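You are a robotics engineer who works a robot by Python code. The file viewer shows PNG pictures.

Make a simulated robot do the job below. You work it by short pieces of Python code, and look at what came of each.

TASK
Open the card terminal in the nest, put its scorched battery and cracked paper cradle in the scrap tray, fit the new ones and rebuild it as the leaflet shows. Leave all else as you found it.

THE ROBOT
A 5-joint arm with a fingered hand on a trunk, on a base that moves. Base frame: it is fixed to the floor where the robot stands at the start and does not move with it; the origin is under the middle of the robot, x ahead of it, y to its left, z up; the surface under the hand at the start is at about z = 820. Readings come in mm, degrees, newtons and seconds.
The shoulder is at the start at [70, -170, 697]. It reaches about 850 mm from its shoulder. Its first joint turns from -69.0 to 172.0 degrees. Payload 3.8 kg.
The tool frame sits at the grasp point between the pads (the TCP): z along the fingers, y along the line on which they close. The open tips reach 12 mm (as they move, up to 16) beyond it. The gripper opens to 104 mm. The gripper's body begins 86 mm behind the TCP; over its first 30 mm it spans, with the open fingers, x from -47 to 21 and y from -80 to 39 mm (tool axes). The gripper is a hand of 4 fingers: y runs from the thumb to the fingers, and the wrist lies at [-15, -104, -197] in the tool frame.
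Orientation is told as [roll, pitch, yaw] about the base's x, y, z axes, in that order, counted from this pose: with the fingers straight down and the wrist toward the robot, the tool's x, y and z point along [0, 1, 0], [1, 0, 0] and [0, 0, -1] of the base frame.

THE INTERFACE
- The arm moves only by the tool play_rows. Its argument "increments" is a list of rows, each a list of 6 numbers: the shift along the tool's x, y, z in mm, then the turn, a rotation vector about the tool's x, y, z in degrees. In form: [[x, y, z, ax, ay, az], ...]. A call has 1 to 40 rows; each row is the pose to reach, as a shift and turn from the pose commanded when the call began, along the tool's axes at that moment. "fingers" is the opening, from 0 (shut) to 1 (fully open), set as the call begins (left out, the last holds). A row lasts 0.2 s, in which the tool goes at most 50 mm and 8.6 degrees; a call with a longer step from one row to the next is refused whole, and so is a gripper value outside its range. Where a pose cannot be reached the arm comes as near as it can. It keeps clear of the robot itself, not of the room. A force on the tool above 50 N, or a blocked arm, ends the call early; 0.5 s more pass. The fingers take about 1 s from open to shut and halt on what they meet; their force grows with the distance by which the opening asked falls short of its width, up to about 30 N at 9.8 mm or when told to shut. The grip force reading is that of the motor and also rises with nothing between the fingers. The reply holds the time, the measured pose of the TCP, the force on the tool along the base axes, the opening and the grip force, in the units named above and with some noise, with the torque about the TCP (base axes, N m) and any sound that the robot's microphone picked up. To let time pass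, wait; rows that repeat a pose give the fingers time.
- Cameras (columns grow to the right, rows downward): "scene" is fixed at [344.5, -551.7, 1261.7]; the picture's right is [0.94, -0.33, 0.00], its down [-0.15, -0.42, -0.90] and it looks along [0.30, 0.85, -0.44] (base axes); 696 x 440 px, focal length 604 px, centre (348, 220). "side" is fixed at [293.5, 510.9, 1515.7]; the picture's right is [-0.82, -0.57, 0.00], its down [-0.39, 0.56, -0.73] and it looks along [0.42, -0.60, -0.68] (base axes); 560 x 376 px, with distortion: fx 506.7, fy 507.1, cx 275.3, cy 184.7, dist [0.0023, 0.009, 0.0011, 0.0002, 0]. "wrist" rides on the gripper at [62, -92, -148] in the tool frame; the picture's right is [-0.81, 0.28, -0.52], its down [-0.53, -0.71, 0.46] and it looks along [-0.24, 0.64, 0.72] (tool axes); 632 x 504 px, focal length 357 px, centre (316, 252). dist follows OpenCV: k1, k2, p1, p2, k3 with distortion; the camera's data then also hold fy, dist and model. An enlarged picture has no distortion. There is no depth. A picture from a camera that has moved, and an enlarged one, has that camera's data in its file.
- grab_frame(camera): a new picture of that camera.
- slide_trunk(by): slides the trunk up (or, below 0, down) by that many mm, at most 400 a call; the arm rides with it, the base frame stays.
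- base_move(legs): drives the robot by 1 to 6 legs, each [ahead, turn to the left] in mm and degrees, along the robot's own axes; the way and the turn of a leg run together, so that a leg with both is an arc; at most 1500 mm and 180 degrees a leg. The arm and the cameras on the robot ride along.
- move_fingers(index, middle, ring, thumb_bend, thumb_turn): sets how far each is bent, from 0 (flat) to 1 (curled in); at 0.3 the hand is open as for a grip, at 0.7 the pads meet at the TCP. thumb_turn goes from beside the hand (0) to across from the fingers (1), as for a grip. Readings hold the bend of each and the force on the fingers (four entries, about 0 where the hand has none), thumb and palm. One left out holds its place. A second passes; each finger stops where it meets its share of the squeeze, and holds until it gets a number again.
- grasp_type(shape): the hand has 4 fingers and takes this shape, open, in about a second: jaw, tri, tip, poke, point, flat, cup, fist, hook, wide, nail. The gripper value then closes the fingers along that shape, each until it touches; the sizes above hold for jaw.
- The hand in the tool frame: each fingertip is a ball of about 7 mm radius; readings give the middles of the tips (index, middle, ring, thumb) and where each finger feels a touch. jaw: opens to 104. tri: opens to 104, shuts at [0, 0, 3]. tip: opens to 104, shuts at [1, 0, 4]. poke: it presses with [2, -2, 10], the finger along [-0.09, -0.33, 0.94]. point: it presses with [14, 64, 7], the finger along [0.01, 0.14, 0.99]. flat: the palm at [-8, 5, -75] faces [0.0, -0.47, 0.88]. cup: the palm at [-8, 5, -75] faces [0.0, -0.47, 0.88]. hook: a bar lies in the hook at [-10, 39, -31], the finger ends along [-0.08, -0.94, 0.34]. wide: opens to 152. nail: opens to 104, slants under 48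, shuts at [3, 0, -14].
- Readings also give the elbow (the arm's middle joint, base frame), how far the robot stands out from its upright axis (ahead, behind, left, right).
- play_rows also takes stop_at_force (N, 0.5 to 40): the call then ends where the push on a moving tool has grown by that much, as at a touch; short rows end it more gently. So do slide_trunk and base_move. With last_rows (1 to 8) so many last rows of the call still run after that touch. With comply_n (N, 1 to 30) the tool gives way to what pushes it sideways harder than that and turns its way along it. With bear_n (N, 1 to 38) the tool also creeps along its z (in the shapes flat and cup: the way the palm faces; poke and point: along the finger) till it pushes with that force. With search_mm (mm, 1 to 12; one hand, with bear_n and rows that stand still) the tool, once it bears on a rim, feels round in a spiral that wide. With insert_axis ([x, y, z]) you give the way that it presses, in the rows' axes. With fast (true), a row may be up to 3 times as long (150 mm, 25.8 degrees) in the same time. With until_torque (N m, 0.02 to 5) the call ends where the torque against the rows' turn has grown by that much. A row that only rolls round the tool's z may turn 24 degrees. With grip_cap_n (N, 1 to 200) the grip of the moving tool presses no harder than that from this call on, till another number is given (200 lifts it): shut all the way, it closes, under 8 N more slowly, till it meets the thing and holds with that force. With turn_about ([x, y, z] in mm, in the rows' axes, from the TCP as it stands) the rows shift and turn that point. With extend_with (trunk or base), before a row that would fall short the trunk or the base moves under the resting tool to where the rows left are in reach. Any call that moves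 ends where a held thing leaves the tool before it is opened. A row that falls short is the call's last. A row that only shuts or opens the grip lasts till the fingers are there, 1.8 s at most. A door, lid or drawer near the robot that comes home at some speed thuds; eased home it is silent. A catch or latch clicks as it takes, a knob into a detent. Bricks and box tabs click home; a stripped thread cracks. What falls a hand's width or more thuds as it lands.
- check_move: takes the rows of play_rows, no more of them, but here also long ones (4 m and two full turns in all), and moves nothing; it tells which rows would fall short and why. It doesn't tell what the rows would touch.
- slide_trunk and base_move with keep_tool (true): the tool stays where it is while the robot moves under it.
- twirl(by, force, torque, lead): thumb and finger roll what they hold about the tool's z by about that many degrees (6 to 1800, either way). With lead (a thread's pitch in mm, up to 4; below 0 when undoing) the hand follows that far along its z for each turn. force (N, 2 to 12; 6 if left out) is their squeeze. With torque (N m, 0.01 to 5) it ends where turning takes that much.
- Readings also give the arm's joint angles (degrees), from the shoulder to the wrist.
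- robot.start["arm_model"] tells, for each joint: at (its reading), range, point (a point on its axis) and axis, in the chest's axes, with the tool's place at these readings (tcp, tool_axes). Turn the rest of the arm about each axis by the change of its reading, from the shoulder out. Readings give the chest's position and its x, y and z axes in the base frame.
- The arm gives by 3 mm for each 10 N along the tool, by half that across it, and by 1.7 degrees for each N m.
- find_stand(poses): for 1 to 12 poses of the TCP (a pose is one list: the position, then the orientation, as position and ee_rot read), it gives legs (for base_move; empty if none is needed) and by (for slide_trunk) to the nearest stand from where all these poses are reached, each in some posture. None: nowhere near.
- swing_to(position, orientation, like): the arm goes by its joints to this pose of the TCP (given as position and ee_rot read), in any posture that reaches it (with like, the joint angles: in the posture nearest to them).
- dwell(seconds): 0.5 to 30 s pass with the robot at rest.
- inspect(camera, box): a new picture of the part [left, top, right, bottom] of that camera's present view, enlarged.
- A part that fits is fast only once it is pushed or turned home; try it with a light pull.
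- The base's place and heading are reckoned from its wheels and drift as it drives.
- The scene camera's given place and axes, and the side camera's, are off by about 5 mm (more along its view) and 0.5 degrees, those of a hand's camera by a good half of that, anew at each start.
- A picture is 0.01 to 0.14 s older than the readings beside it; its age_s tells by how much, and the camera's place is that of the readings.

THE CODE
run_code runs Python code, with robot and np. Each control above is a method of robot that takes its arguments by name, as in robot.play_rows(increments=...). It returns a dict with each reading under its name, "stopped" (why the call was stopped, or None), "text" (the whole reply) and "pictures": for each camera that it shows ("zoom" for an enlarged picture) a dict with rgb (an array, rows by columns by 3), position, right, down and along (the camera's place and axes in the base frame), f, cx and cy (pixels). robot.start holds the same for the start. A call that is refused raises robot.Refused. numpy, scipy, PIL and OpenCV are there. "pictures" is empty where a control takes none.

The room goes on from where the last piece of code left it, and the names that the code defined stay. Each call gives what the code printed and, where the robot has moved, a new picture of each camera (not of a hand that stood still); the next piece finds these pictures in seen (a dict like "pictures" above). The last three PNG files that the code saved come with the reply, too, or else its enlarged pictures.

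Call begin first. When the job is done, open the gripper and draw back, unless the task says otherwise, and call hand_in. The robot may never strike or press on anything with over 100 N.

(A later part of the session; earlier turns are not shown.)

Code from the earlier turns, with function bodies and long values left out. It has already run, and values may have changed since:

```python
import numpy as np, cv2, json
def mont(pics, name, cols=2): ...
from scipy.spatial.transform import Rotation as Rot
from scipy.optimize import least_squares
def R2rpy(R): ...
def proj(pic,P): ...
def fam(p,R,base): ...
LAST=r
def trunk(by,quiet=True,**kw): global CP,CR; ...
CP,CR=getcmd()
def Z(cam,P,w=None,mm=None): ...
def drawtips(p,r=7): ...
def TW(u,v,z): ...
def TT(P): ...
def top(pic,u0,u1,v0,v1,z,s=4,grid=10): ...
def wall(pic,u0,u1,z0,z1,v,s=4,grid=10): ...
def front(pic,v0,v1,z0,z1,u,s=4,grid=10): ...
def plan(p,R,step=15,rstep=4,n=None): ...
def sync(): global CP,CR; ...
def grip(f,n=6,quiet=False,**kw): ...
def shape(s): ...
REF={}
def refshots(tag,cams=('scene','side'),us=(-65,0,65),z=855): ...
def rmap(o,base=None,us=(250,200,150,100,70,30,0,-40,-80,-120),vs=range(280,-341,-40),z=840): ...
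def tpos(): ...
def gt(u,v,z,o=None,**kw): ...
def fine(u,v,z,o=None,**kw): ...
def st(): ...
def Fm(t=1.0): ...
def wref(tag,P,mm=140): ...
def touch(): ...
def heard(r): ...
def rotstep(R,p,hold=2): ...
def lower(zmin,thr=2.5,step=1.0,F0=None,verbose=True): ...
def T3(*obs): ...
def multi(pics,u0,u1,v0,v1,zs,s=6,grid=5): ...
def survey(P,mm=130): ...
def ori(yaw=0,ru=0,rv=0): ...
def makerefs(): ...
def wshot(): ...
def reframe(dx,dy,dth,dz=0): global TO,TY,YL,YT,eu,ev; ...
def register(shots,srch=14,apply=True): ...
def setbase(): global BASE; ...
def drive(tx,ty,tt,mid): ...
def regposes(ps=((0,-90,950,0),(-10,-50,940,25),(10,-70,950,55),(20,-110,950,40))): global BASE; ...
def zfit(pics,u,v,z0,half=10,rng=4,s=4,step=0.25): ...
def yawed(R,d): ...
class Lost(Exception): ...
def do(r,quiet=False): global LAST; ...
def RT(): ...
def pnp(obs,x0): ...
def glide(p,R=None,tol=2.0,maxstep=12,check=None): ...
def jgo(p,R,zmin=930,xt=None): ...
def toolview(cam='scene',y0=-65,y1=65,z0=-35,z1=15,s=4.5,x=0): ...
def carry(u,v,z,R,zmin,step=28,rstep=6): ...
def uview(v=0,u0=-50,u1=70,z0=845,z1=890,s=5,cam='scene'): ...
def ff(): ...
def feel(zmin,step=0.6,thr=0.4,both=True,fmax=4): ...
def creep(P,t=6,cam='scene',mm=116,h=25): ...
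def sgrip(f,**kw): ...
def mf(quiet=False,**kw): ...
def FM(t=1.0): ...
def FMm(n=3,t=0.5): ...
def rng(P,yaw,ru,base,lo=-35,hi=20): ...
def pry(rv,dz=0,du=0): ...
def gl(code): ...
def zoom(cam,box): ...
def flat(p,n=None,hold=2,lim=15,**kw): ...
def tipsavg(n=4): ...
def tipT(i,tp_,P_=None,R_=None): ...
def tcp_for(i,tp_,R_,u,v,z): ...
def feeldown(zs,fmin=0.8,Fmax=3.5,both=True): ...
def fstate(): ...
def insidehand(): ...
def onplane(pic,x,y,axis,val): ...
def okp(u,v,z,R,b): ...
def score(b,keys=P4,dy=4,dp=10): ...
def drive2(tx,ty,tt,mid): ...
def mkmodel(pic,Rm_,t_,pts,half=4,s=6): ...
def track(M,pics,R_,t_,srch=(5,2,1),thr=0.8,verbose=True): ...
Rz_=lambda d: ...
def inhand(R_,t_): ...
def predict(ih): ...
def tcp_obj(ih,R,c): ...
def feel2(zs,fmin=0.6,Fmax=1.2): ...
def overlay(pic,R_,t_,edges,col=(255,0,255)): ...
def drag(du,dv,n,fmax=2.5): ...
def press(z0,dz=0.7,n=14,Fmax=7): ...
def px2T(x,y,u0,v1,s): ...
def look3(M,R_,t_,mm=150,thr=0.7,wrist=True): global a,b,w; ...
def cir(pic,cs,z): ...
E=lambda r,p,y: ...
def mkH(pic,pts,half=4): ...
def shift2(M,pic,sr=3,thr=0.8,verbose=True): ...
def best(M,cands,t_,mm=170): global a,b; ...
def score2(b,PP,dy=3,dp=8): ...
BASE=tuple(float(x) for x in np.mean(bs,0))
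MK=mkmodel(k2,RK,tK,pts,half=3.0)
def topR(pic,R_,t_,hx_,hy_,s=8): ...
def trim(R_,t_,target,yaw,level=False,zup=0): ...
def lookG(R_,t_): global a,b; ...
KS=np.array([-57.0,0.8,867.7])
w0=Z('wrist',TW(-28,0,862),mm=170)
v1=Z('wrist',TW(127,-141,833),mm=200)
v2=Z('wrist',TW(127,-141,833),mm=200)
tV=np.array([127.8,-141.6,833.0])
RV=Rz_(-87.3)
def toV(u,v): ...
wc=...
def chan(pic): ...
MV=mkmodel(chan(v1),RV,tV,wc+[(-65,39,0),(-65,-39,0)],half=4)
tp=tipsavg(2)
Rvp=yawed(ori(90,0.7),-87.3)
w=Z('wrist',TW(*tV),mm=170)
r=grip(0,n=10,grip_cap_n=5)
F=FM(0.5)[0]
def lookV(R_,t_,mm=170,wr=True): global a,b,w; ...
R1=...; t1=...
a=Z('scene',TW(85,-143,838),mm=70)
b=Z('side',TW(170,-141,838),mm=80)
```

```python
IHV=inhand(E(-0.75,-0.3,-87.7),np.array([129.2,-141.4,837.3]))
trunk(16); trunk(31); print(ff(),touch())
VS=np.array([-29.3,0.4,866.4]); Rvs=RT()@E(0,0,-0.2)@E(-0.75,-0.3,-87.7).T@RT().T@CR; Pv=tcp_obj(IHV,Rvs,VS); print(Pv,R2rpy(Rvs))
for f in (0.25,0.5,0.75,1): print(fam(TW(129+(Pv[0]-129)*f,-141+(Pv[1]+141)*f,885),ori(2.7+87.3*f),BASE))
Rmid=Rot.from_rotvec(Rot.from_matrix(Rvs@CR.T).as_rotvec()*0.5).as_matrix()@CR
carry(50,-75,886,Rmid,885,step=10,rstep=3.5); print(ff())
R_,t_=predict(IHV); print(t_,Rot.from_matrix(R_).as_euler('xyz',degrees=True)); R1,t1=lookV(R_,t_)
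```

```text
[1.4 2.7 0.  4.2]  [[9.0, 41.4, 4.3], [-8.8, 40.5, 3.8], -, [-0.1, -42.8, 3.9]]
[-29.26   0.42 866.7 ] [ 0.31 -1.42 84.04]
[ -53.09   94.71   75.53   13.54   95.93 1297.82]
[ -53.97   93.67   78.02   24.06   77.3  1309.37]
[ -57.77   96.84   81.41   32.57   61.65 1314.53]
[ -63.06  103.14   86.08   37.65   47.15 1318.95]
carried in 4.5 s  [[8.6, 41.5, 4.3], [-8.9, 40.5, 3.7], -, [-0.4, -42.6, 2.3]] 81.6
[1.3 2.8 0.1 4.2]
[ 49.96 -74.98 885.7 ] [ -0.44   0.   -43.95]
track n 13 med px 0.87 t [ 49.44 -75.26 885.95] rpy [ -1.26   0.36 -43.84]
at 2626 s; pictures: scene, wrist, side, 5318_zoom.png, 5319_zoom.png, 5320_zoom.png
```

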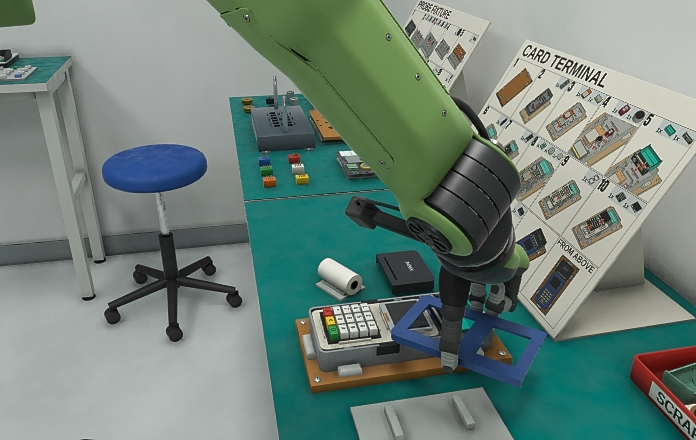

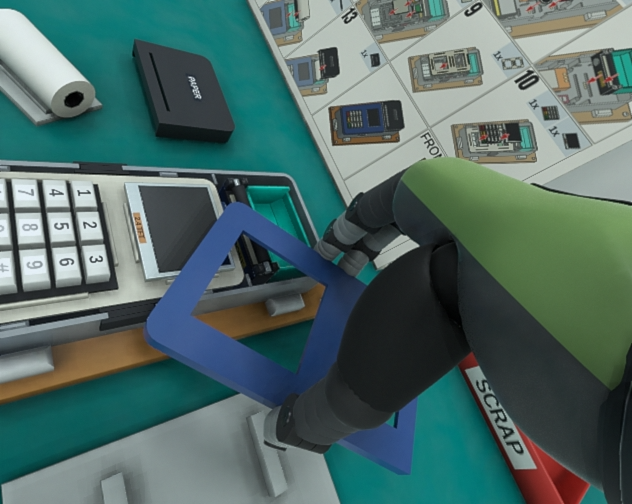

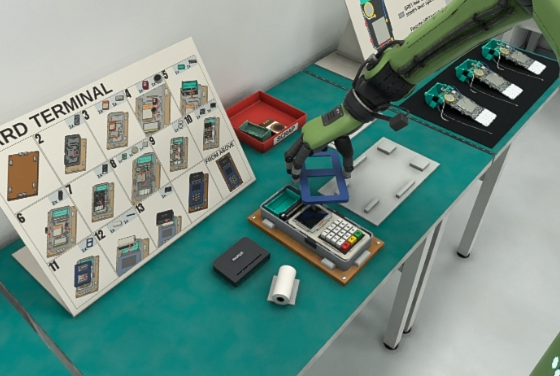

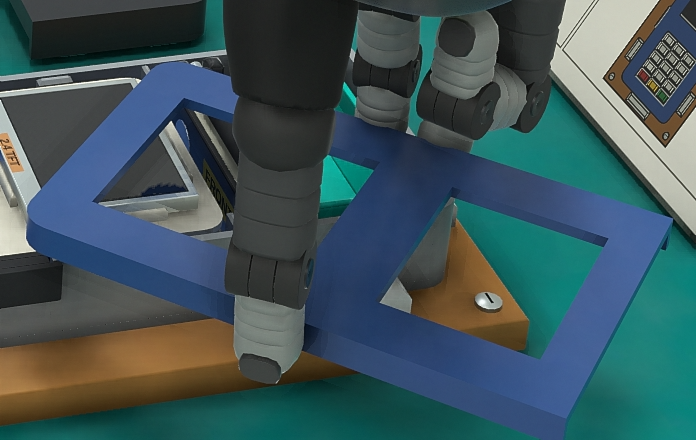

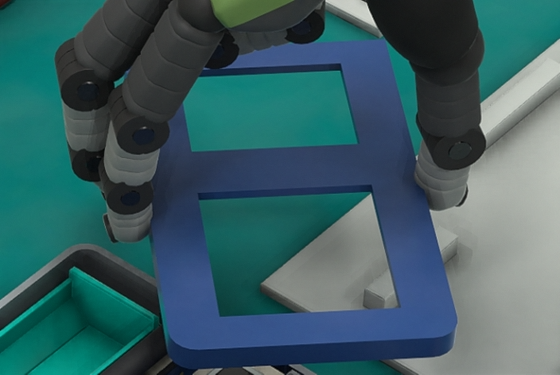

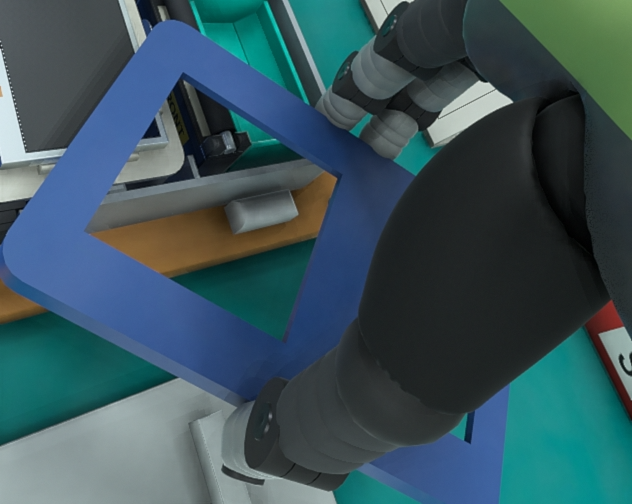

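```python
VS=np.array([-29.0,0.45,866.4]); IHV=inhand(R1,t1); Rvs=RT()@E(0,0,-0.2)@R1.T@RT().T@CR; Pv=tcp_obj(IHV,Rvs,VS); print(Pv,R2rpy(Rvs))
carry(Pv[0],Pv[1],882,Rvs,884,step=10,rstep=3.5); print(ff()); sync(); st()
R_,t_=predict(IHV); R1,t1=lookV(R_,t_,wr=False)
VE=[((-54.9,-26.75,0),(-54.9,26.2,0)),((-1.1,-26.75,0),(-1.1,26.2,0)),((-54.9,-26.75,0),(-1.1,-26.75,0)),((-54.9,26.2,0),(-1.1,26.2,0)),((18.2,-26.2,0),(57,-26.2,0)),((18.2,25.9,0),(57,25.9,0)),((57,-26.2,0),(57,25.9,0)),((68.2,-42,0),(68.2,42,0)),((-60,-42,0),(68.2,-42,0)),((-60,42,0),(68.2,42,0)),((-68.2,-34,0),(-68.2,34,0))]
mont([overlay(a,R1,t1,VE),overlay(b,R1,t1,VE)],'z1.png',2)
```

```text
[-28.77   1.03 866.47] [-0.05 -2.24 83.93]
carried in 4.4 s  [[9.2, 41.3, 3.9], [-9.0, 40.7, 3.3], -, [0.5, -42.4, 2.0]] 81.7
[1.1 2.6 0.  3.9]
T cmd [-29.02   1.27 882.33] [-0.11 -2.18 83.89] read [-28.65   0.66 883.  ] [-0.1, -2.0, 83.8] F [-0.5, -0.4, -0.3] w 81.7 
track n 8 med px 0.82 t [-29.88   1.12 883.15] rpy [ 0.16 -0.07 -1.  ]
at 2630 s; pictures: scene, wrist, side, z1.png
```

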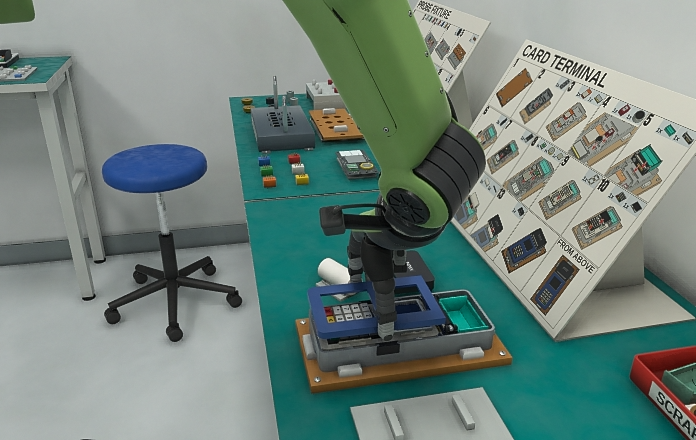

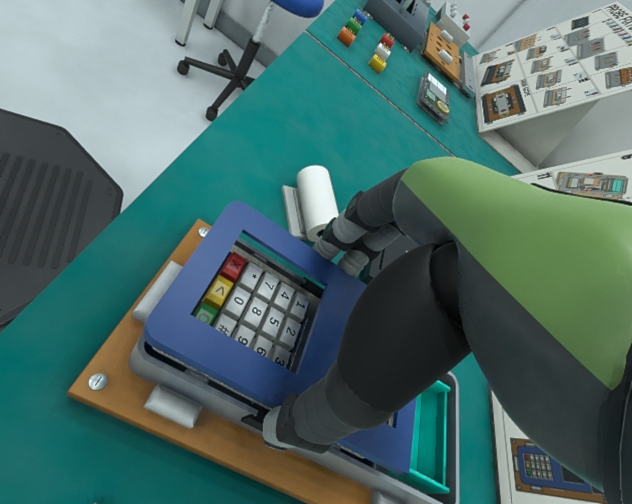

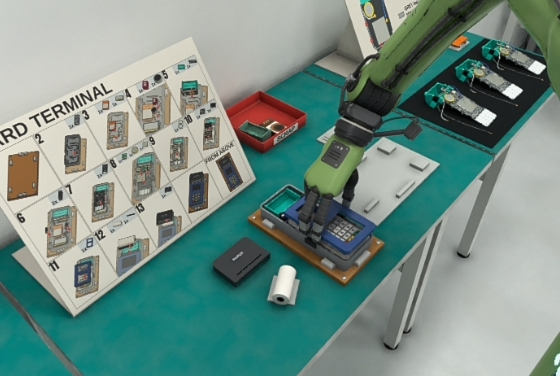

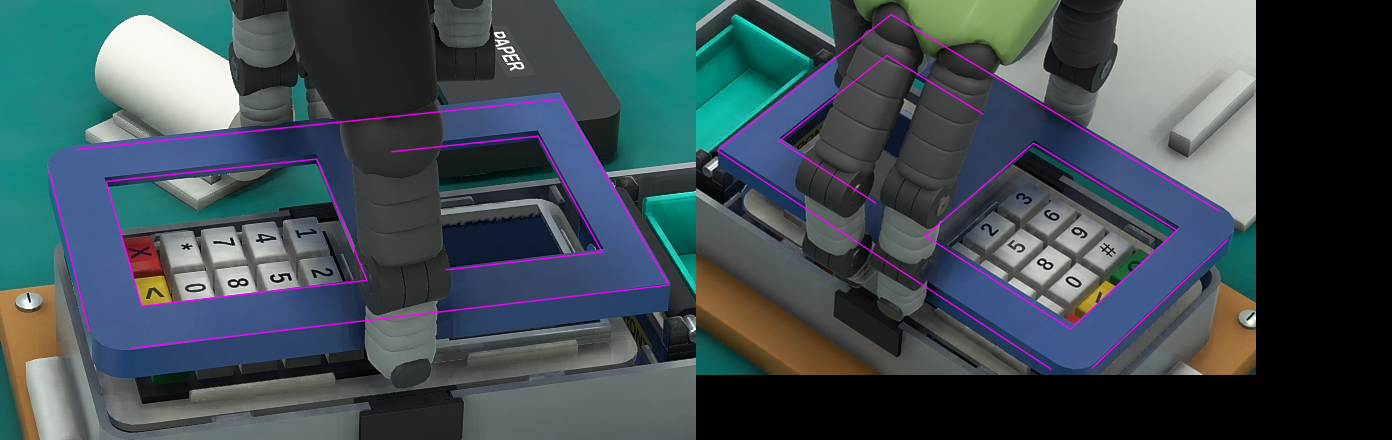

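```python
def edgefit(pics,edges,R_,t_,sr=5,verbose=True):
    for it in range(3):
        ob=[]
        for pic in pics:
            g=cv2.GaussianBlur(pic['_g'],(0,0),0.7); cam=TT(np.array(pic['position']))
            for p,q,n in edges:   # n: outward normal (from the blue to the empty side), model axes
                p,q,n=map(lambda x:np.array(x,float),(p,q,n)); mid=R_@(p+q)/2+t_
                if (R_@n)@(cam-mid)>0: continue      # that wall faces the camera: no silhouette here
                for s in np.linspace(0.08,0.92,14):
                    m=p+(q-p)*s; A=proj(pic,TW(*(R_@m+t_))); d=proj(pic,TW(*(R_@(m+(q-p)*0.01)+t_)))-A; d/=np.linalg.norm(d); nn=np.array([-d[1],d[0]])
                    if nn@(proj(pic,TW(*(R_@(m+n)+t_)))-A)<0: nn=-nn
                    ks=np.arange(-sr-2,sr+2.01,0.25); xy=(A+ks[:,None]*nn-0.5).astype(np.float32)
                    if xy.min()<1 or xy[:,0].max()>g.shape[1]-2 or xy[:,1].max()>g.shape[0]-2: continue
                    v=cv2.remap(g,xy[None,:,0],xy[None,:,1],cv2.INTER_LINEAR)[0]; vi,vo=v[:6].mean(),v[-6:].mean()
                    if vi<170 or vo>vi-55: continue
                    k=np.argmax(v<(vi+vo)/2); 
                    if k==0: continue
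                    kk=ks[k-1]+0.25*(v[k-1]-(vi+vo)/2)/(v[k-1]-v[k]); ob.append((pic,m,A+kk*nn,nn))
        def res(x):
            R=Rot.from_rotvec(x[3:]).as_matrix()
            return np.array([(proj(p,TW(*(R@m+x[:3])))-A)@nn for p,m,A,nn in ob])
        r=least_squares(res,np.r_[t_,Rot.from_matrix(R_).as_rotvec()],loss='soft_l1',f_scale=0.5); R_=Rot.from_rotvec(r.x[3:]).as_matrix(); t_=r.x[:3]; sr=3
    if verbose: print('edge n',len(ob),'med px',np.median(np.abs(r.fun)).round(2),'t',t_.round(2),'rpy',Rot.from_matrix(R_).as_euler('xyz',degrees=True).round(2))
    return R_,t_
def rect(x0,x1,y0,y1,inward,cut=0):
    s=-1 if inward else 1
    return [((x0,y0+cut,0),(x0,y1-cut,0),(-s,0,0)),((x1,y0,0),(x1,y1,0),(s,0,0)),((x0+cut,y0,0),(x1,y0,0),(0,-s,0)),((x0+cut,y1,0),(x1,y1,0),(0,s,0))]
VEN=rect(-55,-1.1,-26.5,26.5,True)+rect(18.1,57.1,-26,26,True)+rect(-68.2,68.2,-42,42,False,8)
edgefit([chan(v1),chan(v2)],VEN,RV,tV); edgefit([chan(v1)],VEN,RV,tV)
R1,t1=edgefit([chan(a),chan(b)],VEN,R1,t1)
IHV=trim(R1,t1,VS,-0.25)
feeldown([878,874.5],fmin=9,Fmax=0.8)
def lookV2(R_,t_):
    global a,b
    a=Z('scene',TW(*t_),mm=160); b=Z('side',TW(*t_),mm=160); return edgefit([chan(a),chan(b)],VEN,R_,t_,sr=6)
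R_,t_=predict(IHV); R1,t1=lookV2(R_,t_)
mont([overlay(a,R1,t1,VE),overlay(b,R1,t1,VE)],'z1.png',2)
```

```text
edge n 180 med px 0.74 t [ 127.74 -141.58  833.99] rpy [  0.26   0.32 -87.14]
edge n 84 med px 0.13 t [ 127.31 -141.63  833.74] rpy [ -0.11   0.13 -87.1 ]
edge n 97 med px 0.28 t [-29.92   0.47 884.45] rpy [ 1.2  -0.29 -0.51]
trim [ 0.91 -0.02  0.  ] 0.26
878.0 [1.1 2.9 0.  4.3]  [[9.0, 41.3, 3.6], [-8.9, 41.4, 3.9], -, [0.3, -43.3, 3.3]] [-0.14 -0.09 -0.28] []
874.5 [1.2 2.9 0.  4.2]  [[9.1, 42.7, 3.7], [-9.2, 40.2, 3.3], -, [-0.6, -42.5, 3.3]] [ 0.07 -0.01  0.01] []
edge n 106 med px 0.32 t [-28.86   0.14 876.86] rpy [ 0.89  0.45 -0.36]
at 2634 s; pictures: scene, wrist, side, z1.png
```

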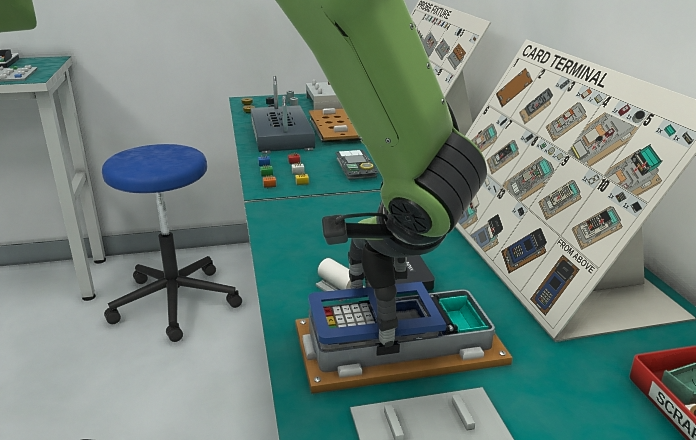

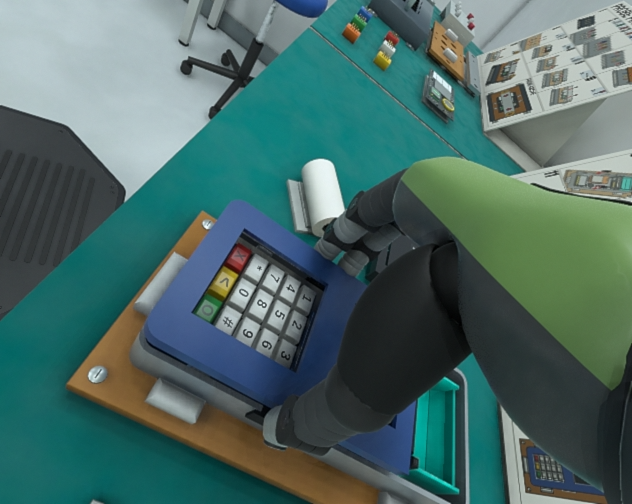

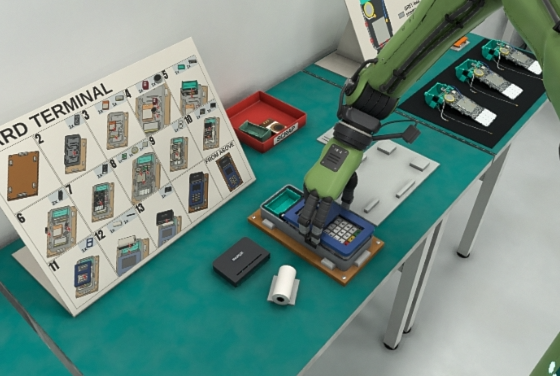

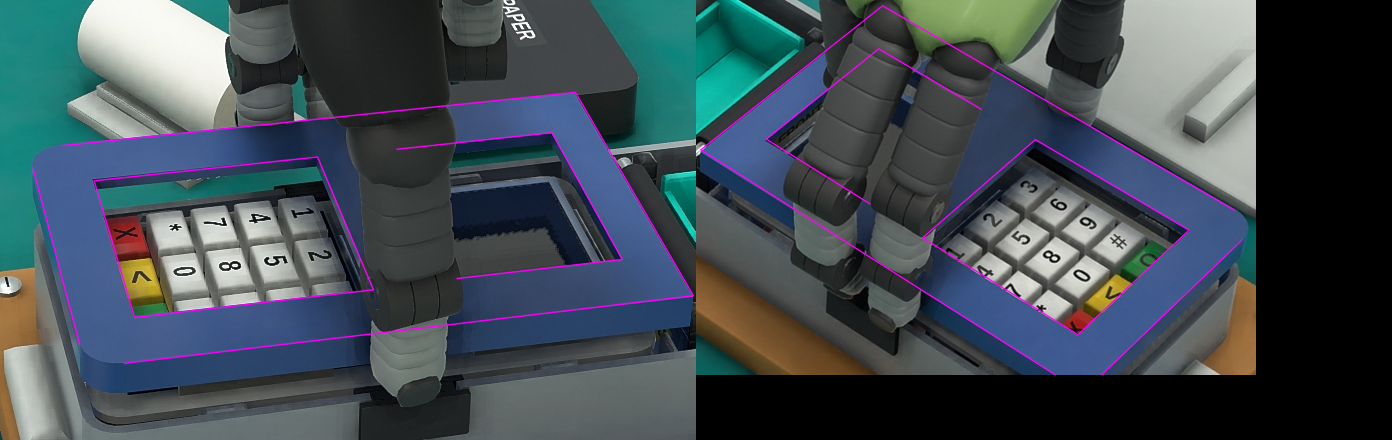

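```python
for z_ in (872.5,871,869.5,868.2,867,866,865.2,864.5,863.8):
    trunk(z_-CP[2]); h_=heard(LAST); F=FM(0.5)[0]; h_+=heard(LAST); print(round(CP[2],1),ff(),touch(),F,h_)
    R1,t1=lookV2(R1,np.r_[t1[:2],max(867,z_+2.3)])
    if F[2]>2.5 or h_: break
mont([overlay(a,R1,t1,VE),overlay(b,R1,t1,VE)],'z1.png',2)
```

```text
872.5 [1.2 2.8 0.1 4.2]  [[8.1, 41.4, 3.8], [-9.1, 41.8, 3.6], -, [0.2, -43.8, 2.8]] [-0.2   0.27 -0.07] []
edge n 106 med px 0.37 t [-28.81  -0.11 874.84] rpy [ 0.87  0.34 -0.44]
871.0 [1.  2.6 0.  3.7]  [[9.8, 41.0, 3.7], [-8.2, 41.0, 4.2], -, [-0.5, -43.2, 2.7]] [ 0.12  0.16 -0.52] []
edge n 107 med px 0.27 t [-28.59   0.1  872.6 ] rpy [ 0.91 -2.37  0.33]
869.5 [1.2 2.8 0.  4.1]  [[8.9, 41.0, 4.2], [-9.0, 41.4, 3.8], -, [-0.4, -43.8, 2.4]] [-0.05 -0.09 -0.34] []
edge n 106 med px 0.4 t [-29.2    0.83 870.9 ] rpy [ 1.04 -2.22 -0.01]
868.2 [1.2 2.8 0.1 4.1]  [[9.8, 41.1, 3.8], [-9.1, 41.2, 3.3], -, [-0.5, -43.0, 3.4]] [ 0.31  0.26 -0.42] []
edge n 102 med px 0.49 t [-28.92   0.36 869.67] rpy [ 1.13 -1.7  -0.33]
867.0 [1.3 2.9 0.  4.2]  [[9.0, 40.9, 3.1], [-9.7, 40.5, 4.4], -, [-0.6, -42.6, 3.0]] [-0.04 -0.06 -0.35] []
edge n 101 med px 0.43 t [-28.76   0.19 868.48] rpy [ 1.16 -1.3  -0.3 ]
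866.0 [1.3 2.6 0.  4.1]  [[9.2, 41.1, 3.8], [-9.1, 40.9, 3.8], -, [-0.1, -42.3, 3.3]] [ 0.05 -0.42 -0.42] []
edge n 103 med px 0.29 t [-28.75   0.21 867.28] rpy [ 1.21 -0.12 -0.18]
865.2 [1.3 2.7 0.  4.1]  [[9.1, 40.3, 3.4], [-9.0, 41.3, 4.4], -, [0.2, -43.2, 2.7]] [-0.01 -0.22 -0.01] []
edge n 105 med px 0.29 t [-28.81   0.2  867.26] rpy [ 1.2  -0.08 -0.19]
864.5 [1.1 2.5 0.  4.8]  [[8.7, 40.9, 3.9], [-8.3, 40.9, 4.1], -, [-0.9, -44.5, 3.1]] [-0.16 -0.4   0.84] []
edge n 109 med px 0.3 t [-28.71   0.63 866.71] rpy [ 0.7   0.05 -0.25]
863.8 [1.1 2.5 0.  4.8]  [[8.7, 40.8, 4.3], [-9.3, 41.1, 4.3], -, [-0.1, -44.0, 2.9]] [ 0.4  -0.5   2.73] []
edge n 109 med px 0.28 t [-28.7    0.31 866.3 ] rpy [ 0.18  0.12 -0.12]
at 2644 s; pictures: scene, wrist, side, z1.png
```

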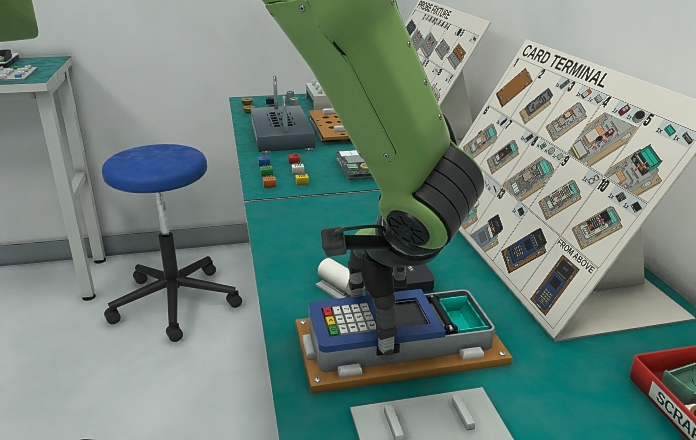

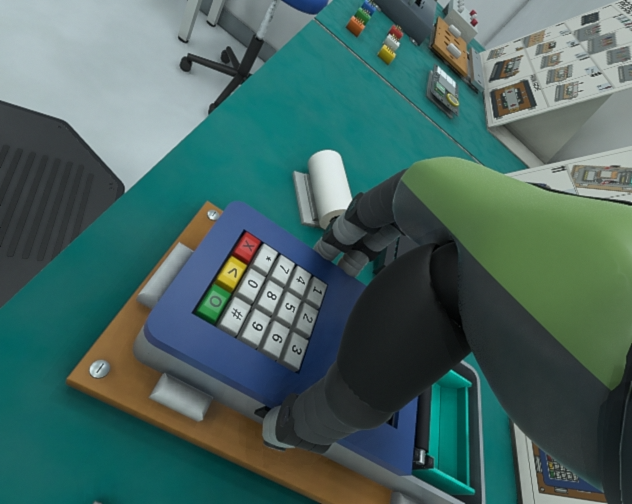

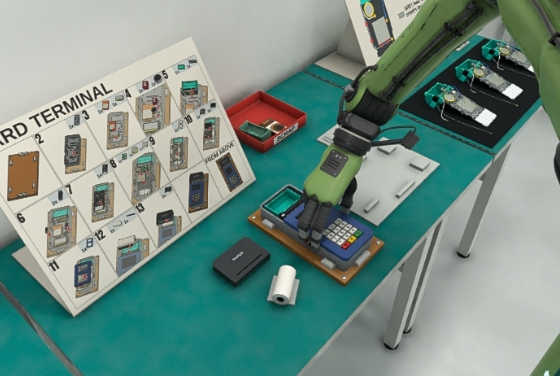

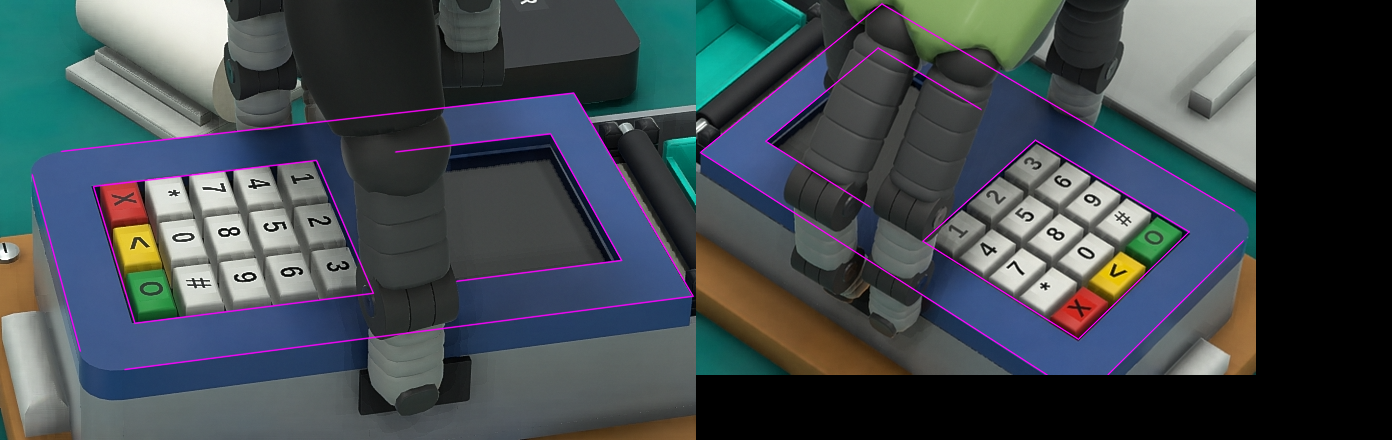

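```python
trunk(0.8)
r=sgrip(0.92); print(heard(LAST)); robot.dwell(seconds=0.5); print(ff(),touch(),FM(0.5)[0])
for dz in (4,10): trunk(dz); print(round(CP[2],1),ff(),FM(0.5)[0],heard(LAST))
trunk(25)
do(robot.play_rows(increments=[[0]*6],grip_cap_n=200),True)
shape('poke'); robot.dwell(seconds=1); tp=tipsavg(2)
R1,t1=lookV2(R1,t1)
Rk=ori(85); q=tcp_for(0,tp,Rk,-20.5,-1.5,870); print(q)
fine(q[0],q[1],882,Rk,zmin=890)
press(876,0.6,n=10,Fmax=9)
R1,t1=lookV2(R1,t1)
mont([a,b],'z1.png',2)
```

```text
w 95.8 f 0.0 [0.0, 0.0, 0.1, 0.0, 0.0, 0.0] tips [[8.6, 53.6, 3.6], [-8.2, 54.8, 4.3], [-25.0, -7.7, -55.9], [0.6, -55.2, 2.8]] F [1.2, -0.7, 0.3]
[]
[0.  0.  0.1 0. ] - [-0.15 -0.31 -0.07]
868.6 [0.1 0.  0.  0. ] [ 0.04 -0.4  -0.07] []
878.6 [0.  0.1 0.  0. ] [ 0.4  -0.07  0.19] []
edge n 151 med px 0.24 t [-28.77   0.32 866.29] rpy [ 0.09  0.08 -0.18]
[-18.18  -2.51 872.8 ]
T cmd [-18.06  -2.67 881.84] [-0.03 -0.05 78.81] read [-17.61  -2.88 881.5 ] [0.2, 0.0, 78.9] F [0.8, 0.0, -0.7] w 0.2 
876.0 [0.  0.1 0.  0. ] - [ 0.22 -0.25 -0.18] []
875.4 [0.  0.1 0.  0. ] - [ 0.52 -0.06 -0.05] []
   >> heard: snap
874.8 [3.4 0.  0.1 0.1]  [[4.7, 4.3, 11.0], -, -, -] [-0.57 -0.56  3.2 ] ['heard: snap']
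edge n 138 med px 0.28 t [-28.8    0.51 866.34] rpy [ 0.06  0.12 -0.19]
at 2659 s; pictures: scene, wrist, side, z1.png
```

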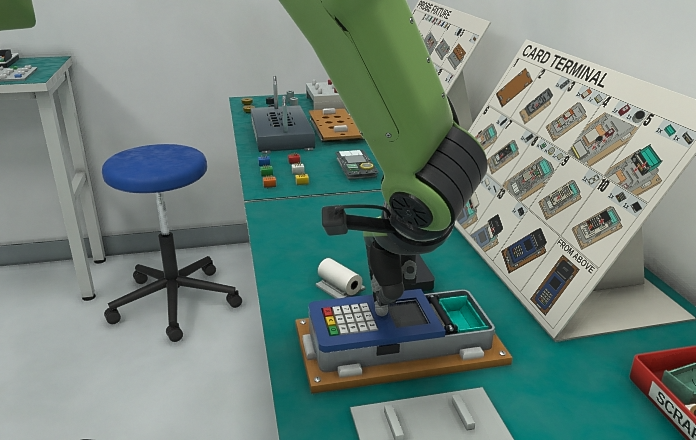

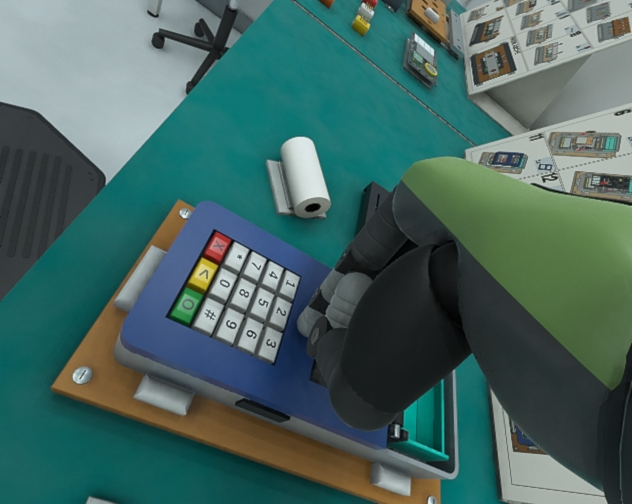

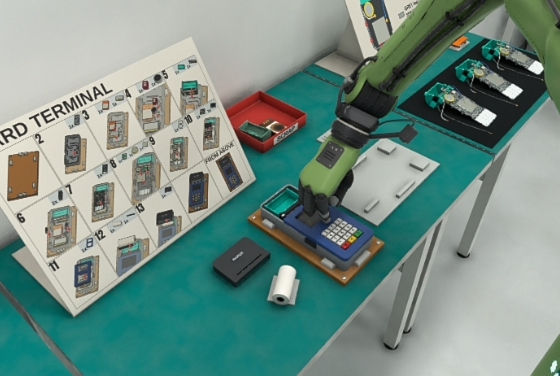

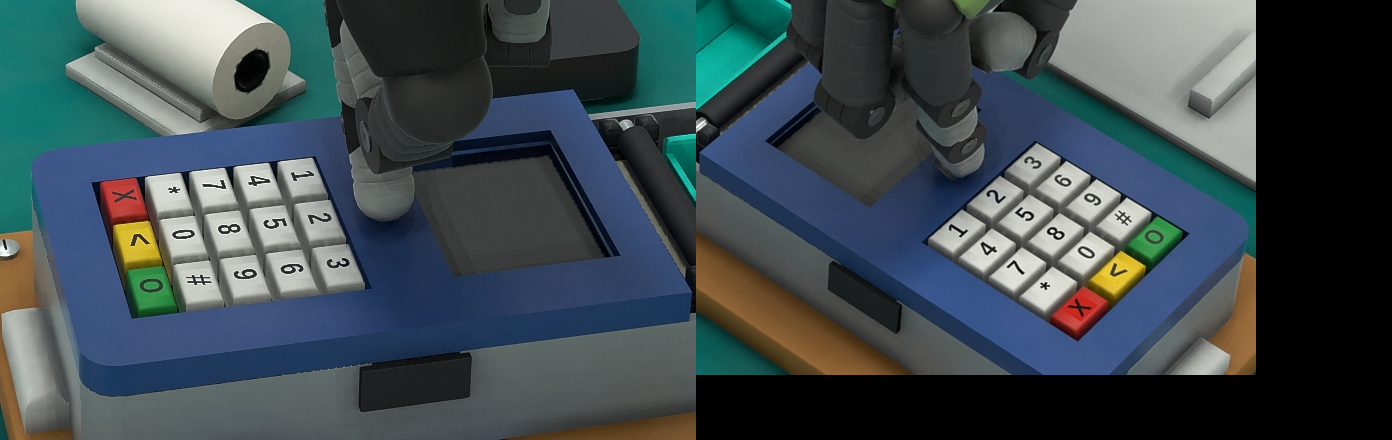

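```python
press(874.2,0.6,n=1,Fmax=6)
trunk(8); trunk(45)
shape('tip'); sgrip(0.70,quiet=True); robot.dwell(seconds=0.5)
fine(70,-30,925,ori(70),zmin=915); q1=Z('wrist',TW(76,0,855),mm=110)
fine(-10,100,925,ori(95),zmin=915); r1=Z('wrist',TW(-41,132,840),mm=110); 
fine(-20,110,925,ori(120),zmin=915); r2=Z('wrist',TW(-41,132,840),mm=110); ra=Z('scene',TW(-41,132,840),mm=90); rb=Z('side',TW(-41,132,840),mm=100)
mont([ra,rb,r1,q1],'z1.png',2)
```

```text
874.2 [0.9 0.1 0.1 0. ]  [[5.4, 2.0, 9.7], -, -, -] [0.31 0.27 0.46] []
T cmd [ 70.02 -30.06 924.84] [-0.03 -0.01 63.83] read [ 69.55 -29.47 924.6 ] [0.0, 0.0, 64.1] F [0.0, -0.7, -1.4] w 69.6 
T cmd [-10.2  100.04 925.13] [-0.03  0.03 88.81] read [-10.03 101.04 925.3 ] [0.2, 0.0, 88.8] F [0.4, 0.1, -0.1] w 69.6 
T cmd [-20.09 109.93 925.13] [ -0.03   0.03 113.83] read [-19.58 110.27 924.7 ] [0.0, 0.0, 114.0] F [0.7, -0.1, 0.3] w 69.6
at 2679 s; pictures: scene, wrist, side, z1.png
```

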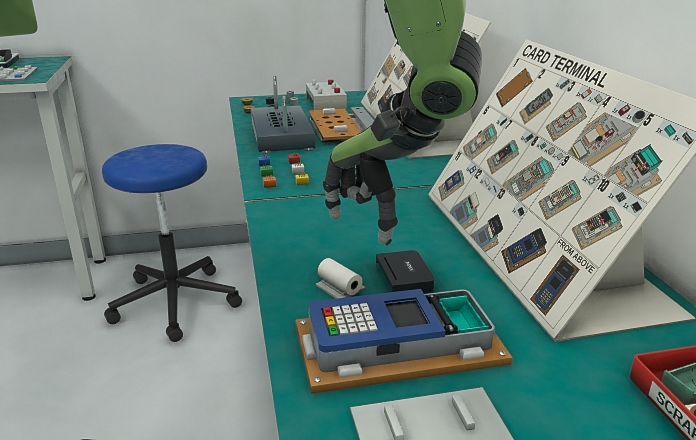

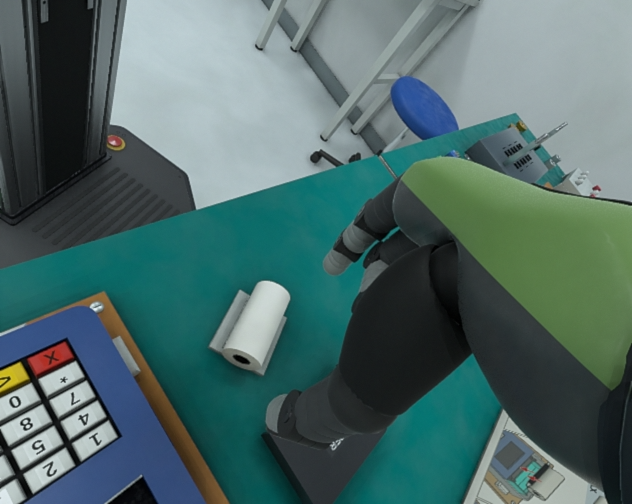

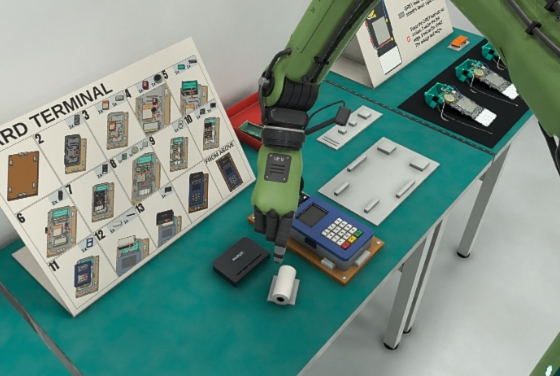

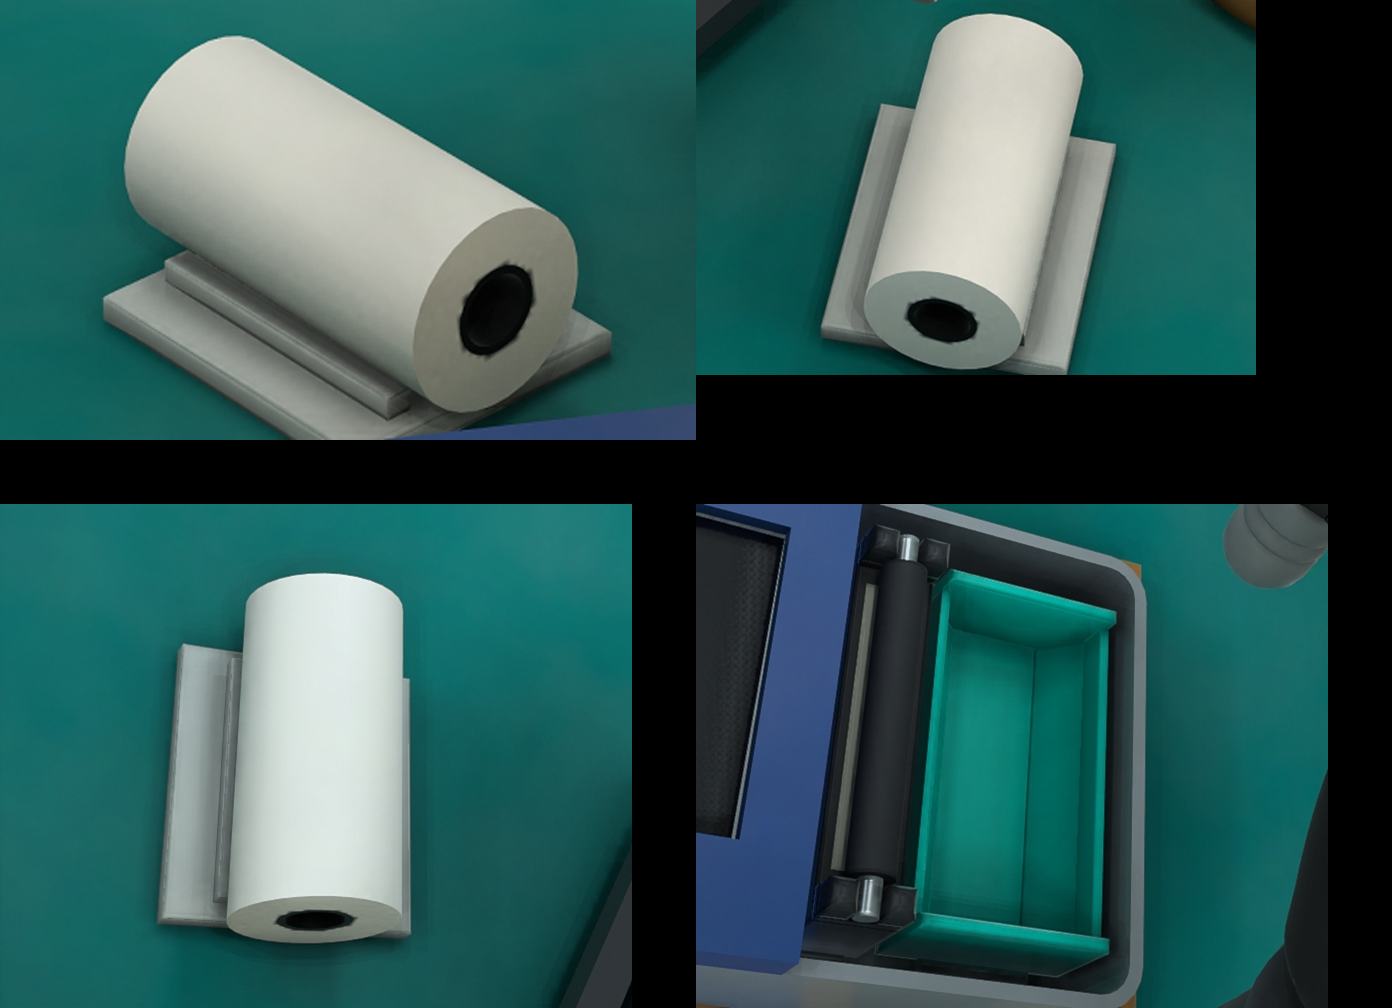

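```python
import inspect as _i
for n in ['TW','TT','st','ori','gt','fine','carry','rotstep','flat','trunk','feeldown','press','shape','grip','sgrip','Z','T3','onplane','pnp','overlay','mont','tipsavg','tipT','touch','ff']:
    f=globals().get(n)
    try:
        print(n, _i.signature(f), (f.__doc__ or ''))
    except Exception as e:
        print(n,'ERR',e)
print(st())
print(r1.keys())
mont([r1,r2,ra,rb],'z1.png',2)
```

```text
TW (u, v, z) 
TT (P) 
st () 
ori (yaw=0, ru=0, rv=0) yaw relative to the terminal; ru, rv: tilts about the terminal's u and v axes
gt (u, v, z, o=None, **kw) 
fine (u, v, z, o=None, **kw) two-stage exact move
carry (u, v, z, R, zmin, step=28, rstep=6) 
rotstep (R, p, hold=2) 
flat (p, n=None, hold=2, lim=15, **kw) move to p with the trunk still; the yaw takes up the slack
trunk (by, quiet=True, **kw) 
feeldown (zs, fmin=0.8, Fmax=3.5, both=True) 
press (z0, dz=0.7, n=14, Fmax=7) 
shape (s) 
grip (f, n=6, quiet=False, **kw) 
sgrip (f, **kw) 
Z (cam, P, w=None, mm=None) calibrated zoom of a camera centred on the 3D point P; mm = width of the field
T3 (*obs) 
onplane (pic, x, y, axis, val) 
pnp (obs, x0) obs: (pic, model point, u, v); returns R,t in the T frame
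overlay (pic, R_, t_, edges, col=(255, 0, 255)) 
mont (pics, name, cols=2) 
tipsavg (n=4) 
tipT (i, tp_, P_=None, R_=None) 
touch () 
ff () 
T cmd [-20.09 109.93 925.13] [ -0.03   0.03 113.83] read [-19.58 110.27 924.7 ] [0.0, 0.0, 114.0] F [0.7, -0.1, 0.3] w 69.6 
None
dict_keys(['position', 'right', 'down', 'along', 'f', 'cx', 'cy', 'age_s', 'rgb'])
at 2679 s; pictures: z1.png
```

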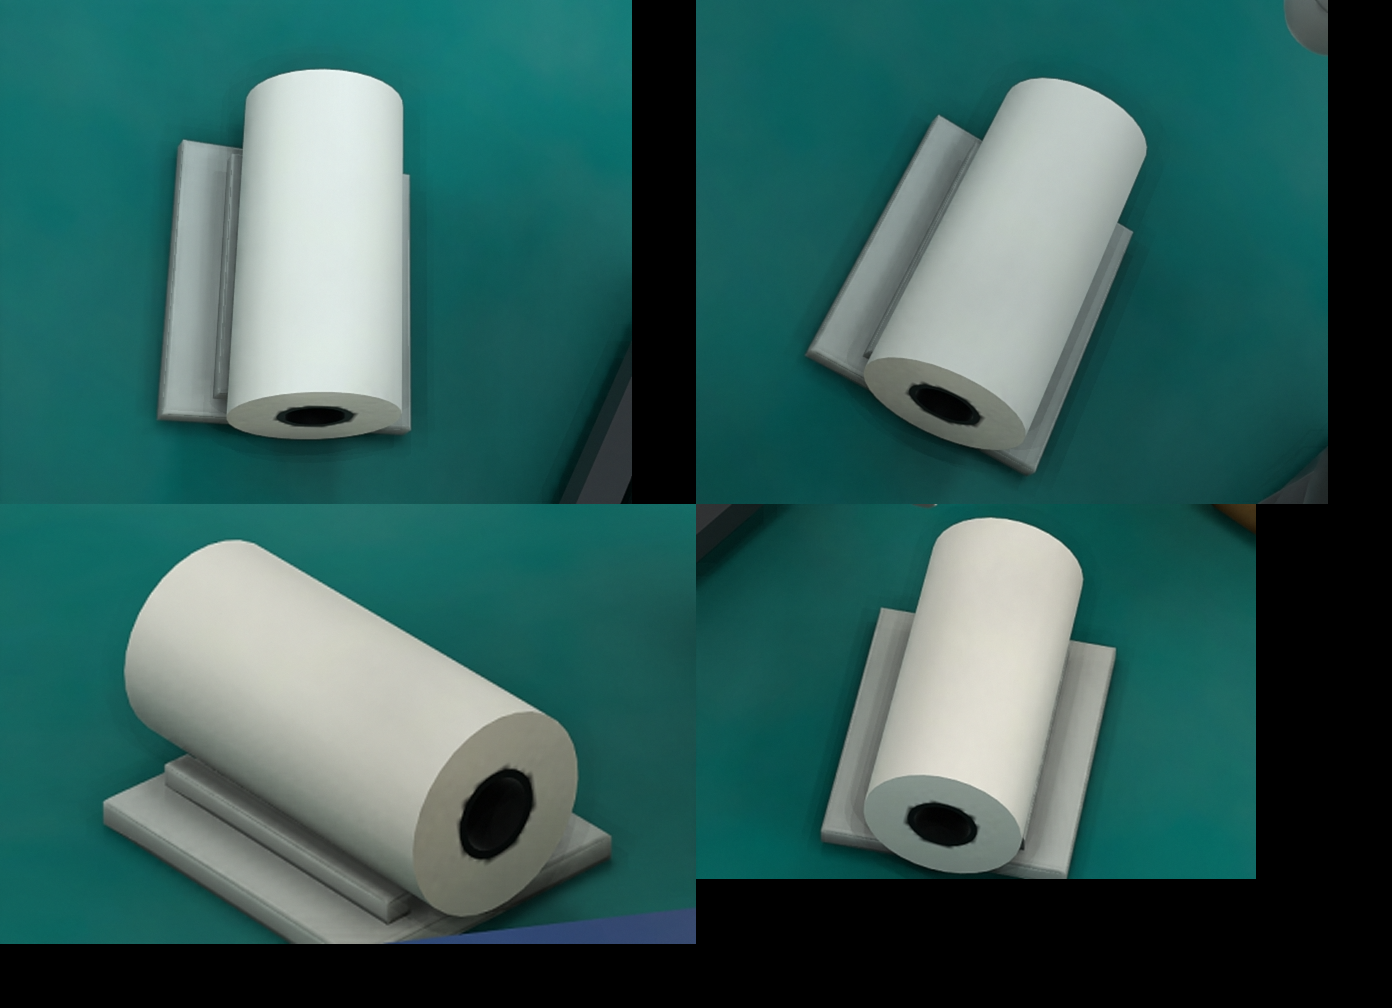

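```python
import types
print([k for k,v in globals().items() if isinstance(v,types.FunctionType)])
print(T3((ra,497,309),(r1,315,415),(r2,945-696,405)))
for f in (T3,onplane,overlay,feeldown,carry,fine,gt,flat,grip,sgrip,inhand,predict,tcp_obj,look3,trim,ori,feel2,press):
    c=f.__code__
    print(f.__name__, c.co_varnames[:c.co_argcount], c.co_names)
```

```text
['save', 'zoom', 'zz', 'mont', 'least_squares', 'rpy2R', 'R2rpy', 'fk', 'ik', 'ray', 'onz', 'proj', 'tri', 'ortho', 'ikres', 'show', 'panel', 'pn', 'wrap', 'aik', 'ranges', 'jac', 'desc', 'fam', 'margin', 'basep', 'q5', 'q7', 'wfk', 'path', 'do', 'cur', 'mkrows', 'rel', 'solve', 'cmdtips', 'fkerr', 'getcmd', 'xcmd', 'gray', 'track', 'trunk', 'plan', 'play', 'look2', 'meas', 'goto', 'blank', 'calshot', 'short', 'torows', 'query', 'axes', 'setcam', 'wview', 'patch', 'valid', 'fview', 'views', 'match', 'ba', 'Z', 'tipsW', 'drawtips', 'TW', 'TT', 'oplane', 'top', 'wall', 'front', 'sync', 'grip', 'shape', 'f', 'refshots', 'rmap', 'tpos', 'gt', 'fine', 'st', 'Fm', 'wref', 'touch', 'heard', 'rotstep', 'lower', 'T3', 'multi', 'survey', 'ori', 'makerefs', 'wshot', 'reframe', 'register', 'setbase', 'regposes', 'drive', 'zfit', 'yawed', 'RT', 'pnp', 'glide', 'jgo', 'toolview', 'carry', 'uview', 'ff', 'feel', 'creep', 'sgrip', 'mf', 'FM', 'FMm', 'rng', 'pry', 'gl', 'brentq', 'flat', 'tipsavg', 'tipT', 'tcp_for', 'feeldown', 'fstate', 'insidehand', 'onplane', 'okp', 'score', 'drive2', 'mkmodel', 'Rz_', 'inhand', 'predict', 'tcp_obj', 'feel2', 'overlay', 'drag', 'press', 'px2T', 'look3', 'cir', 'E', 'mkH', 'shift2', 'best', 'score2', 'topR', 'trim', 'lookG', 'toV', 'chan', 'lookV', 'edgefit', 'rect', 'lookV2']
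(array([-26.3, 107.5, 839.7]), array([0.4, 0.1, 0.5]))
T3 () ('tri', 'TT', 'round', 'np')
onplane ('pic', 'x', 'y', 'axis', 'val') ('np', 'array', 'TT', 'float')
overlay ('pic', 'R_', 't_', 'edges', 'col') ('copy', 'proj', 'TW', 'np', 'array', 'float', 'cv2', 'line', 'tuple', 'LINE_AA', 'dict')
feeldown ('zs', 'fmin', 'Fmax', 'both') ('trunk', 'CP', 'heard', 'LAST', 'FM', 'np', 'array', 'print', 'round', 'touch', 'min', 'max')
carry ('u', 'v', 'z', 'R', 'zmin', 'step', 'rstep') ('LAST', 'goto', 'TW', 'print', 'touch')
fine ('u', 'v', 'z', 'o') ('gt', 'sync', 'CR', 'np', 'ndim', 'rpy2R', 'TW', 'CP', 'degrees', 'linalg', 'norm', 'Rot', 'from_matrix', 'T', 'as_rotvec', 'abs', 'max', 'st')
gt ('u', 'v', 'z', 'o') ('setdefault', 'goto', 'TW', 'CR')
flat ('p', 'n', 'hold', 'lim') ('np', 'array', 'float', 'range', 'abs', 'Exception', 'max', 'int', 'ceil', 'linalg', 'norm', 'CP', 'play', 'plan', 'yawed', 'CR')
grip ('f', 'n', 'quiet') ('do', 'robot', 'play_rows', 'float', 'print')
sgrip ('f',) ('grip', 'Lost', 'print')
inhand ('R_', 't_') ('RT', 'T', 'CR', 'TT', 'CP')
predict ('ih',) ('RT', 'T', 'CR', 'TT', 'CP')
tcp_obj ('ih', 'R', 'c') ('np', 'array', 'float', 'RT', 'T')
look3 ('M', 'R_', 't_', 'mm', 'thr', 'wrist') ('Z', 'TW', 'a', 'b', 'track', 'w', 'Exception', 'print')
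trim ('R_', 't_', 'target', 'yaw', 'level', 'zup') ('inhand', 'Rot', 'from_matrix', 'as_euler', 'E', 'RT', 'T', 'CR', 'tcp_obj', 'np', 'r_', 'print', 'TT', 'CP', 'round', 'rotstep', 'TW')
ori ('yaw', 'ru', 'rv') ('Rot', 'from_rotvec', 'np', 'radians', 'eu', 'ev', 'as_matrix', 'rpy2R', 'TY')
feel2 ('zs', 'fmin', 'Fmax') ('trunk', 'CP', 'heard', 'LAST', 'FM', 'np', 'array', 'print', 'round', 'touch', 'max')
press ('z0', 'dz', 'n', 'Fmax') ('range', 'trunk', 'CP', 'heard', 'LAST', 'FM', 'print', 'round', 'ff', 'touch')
at 2679 s; pictures: none, as the robot has not moved
```

```python
pl=onplane(rb,246,319,2,839.7); print(pl)
pr=np.array([-26.3,107.5,839.7]); d_=pl-pr; print(np.linalg.norm(d_), np.degrees(np.arctan2(d_[1],d_[0])), (pl+pr)/2)
def cyl_edges(L=57,r=14.5,n=36):
    e=[]
    for s in (-1,1):
        P=[np.array([s*L/2,r*np.cos(a),r*np.sin(a)]) for a in np.linspace(0,2*np.pi,n+1)]
        e+=[(P[i],P[i+1]) for i in range(n)]
    return e
Rr=Rz_(np.degrees(np.arctan2(d_[1],d_[0]))); tr=(pl+pr)/2
try:
    o=[overlay(p,Rr,tr,cyl_edges()) for p in (r1,r2,ra,rb)]
    mont(o,'z1.png',2)
except Exception as e: print('err',e)
```

```text
[-54.54 156.78 839.7 ]
56.801249182252924 119.81569367587593 [-40.42 132.14 839.7 ]
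at 2679 s; pictures: z1.png
```

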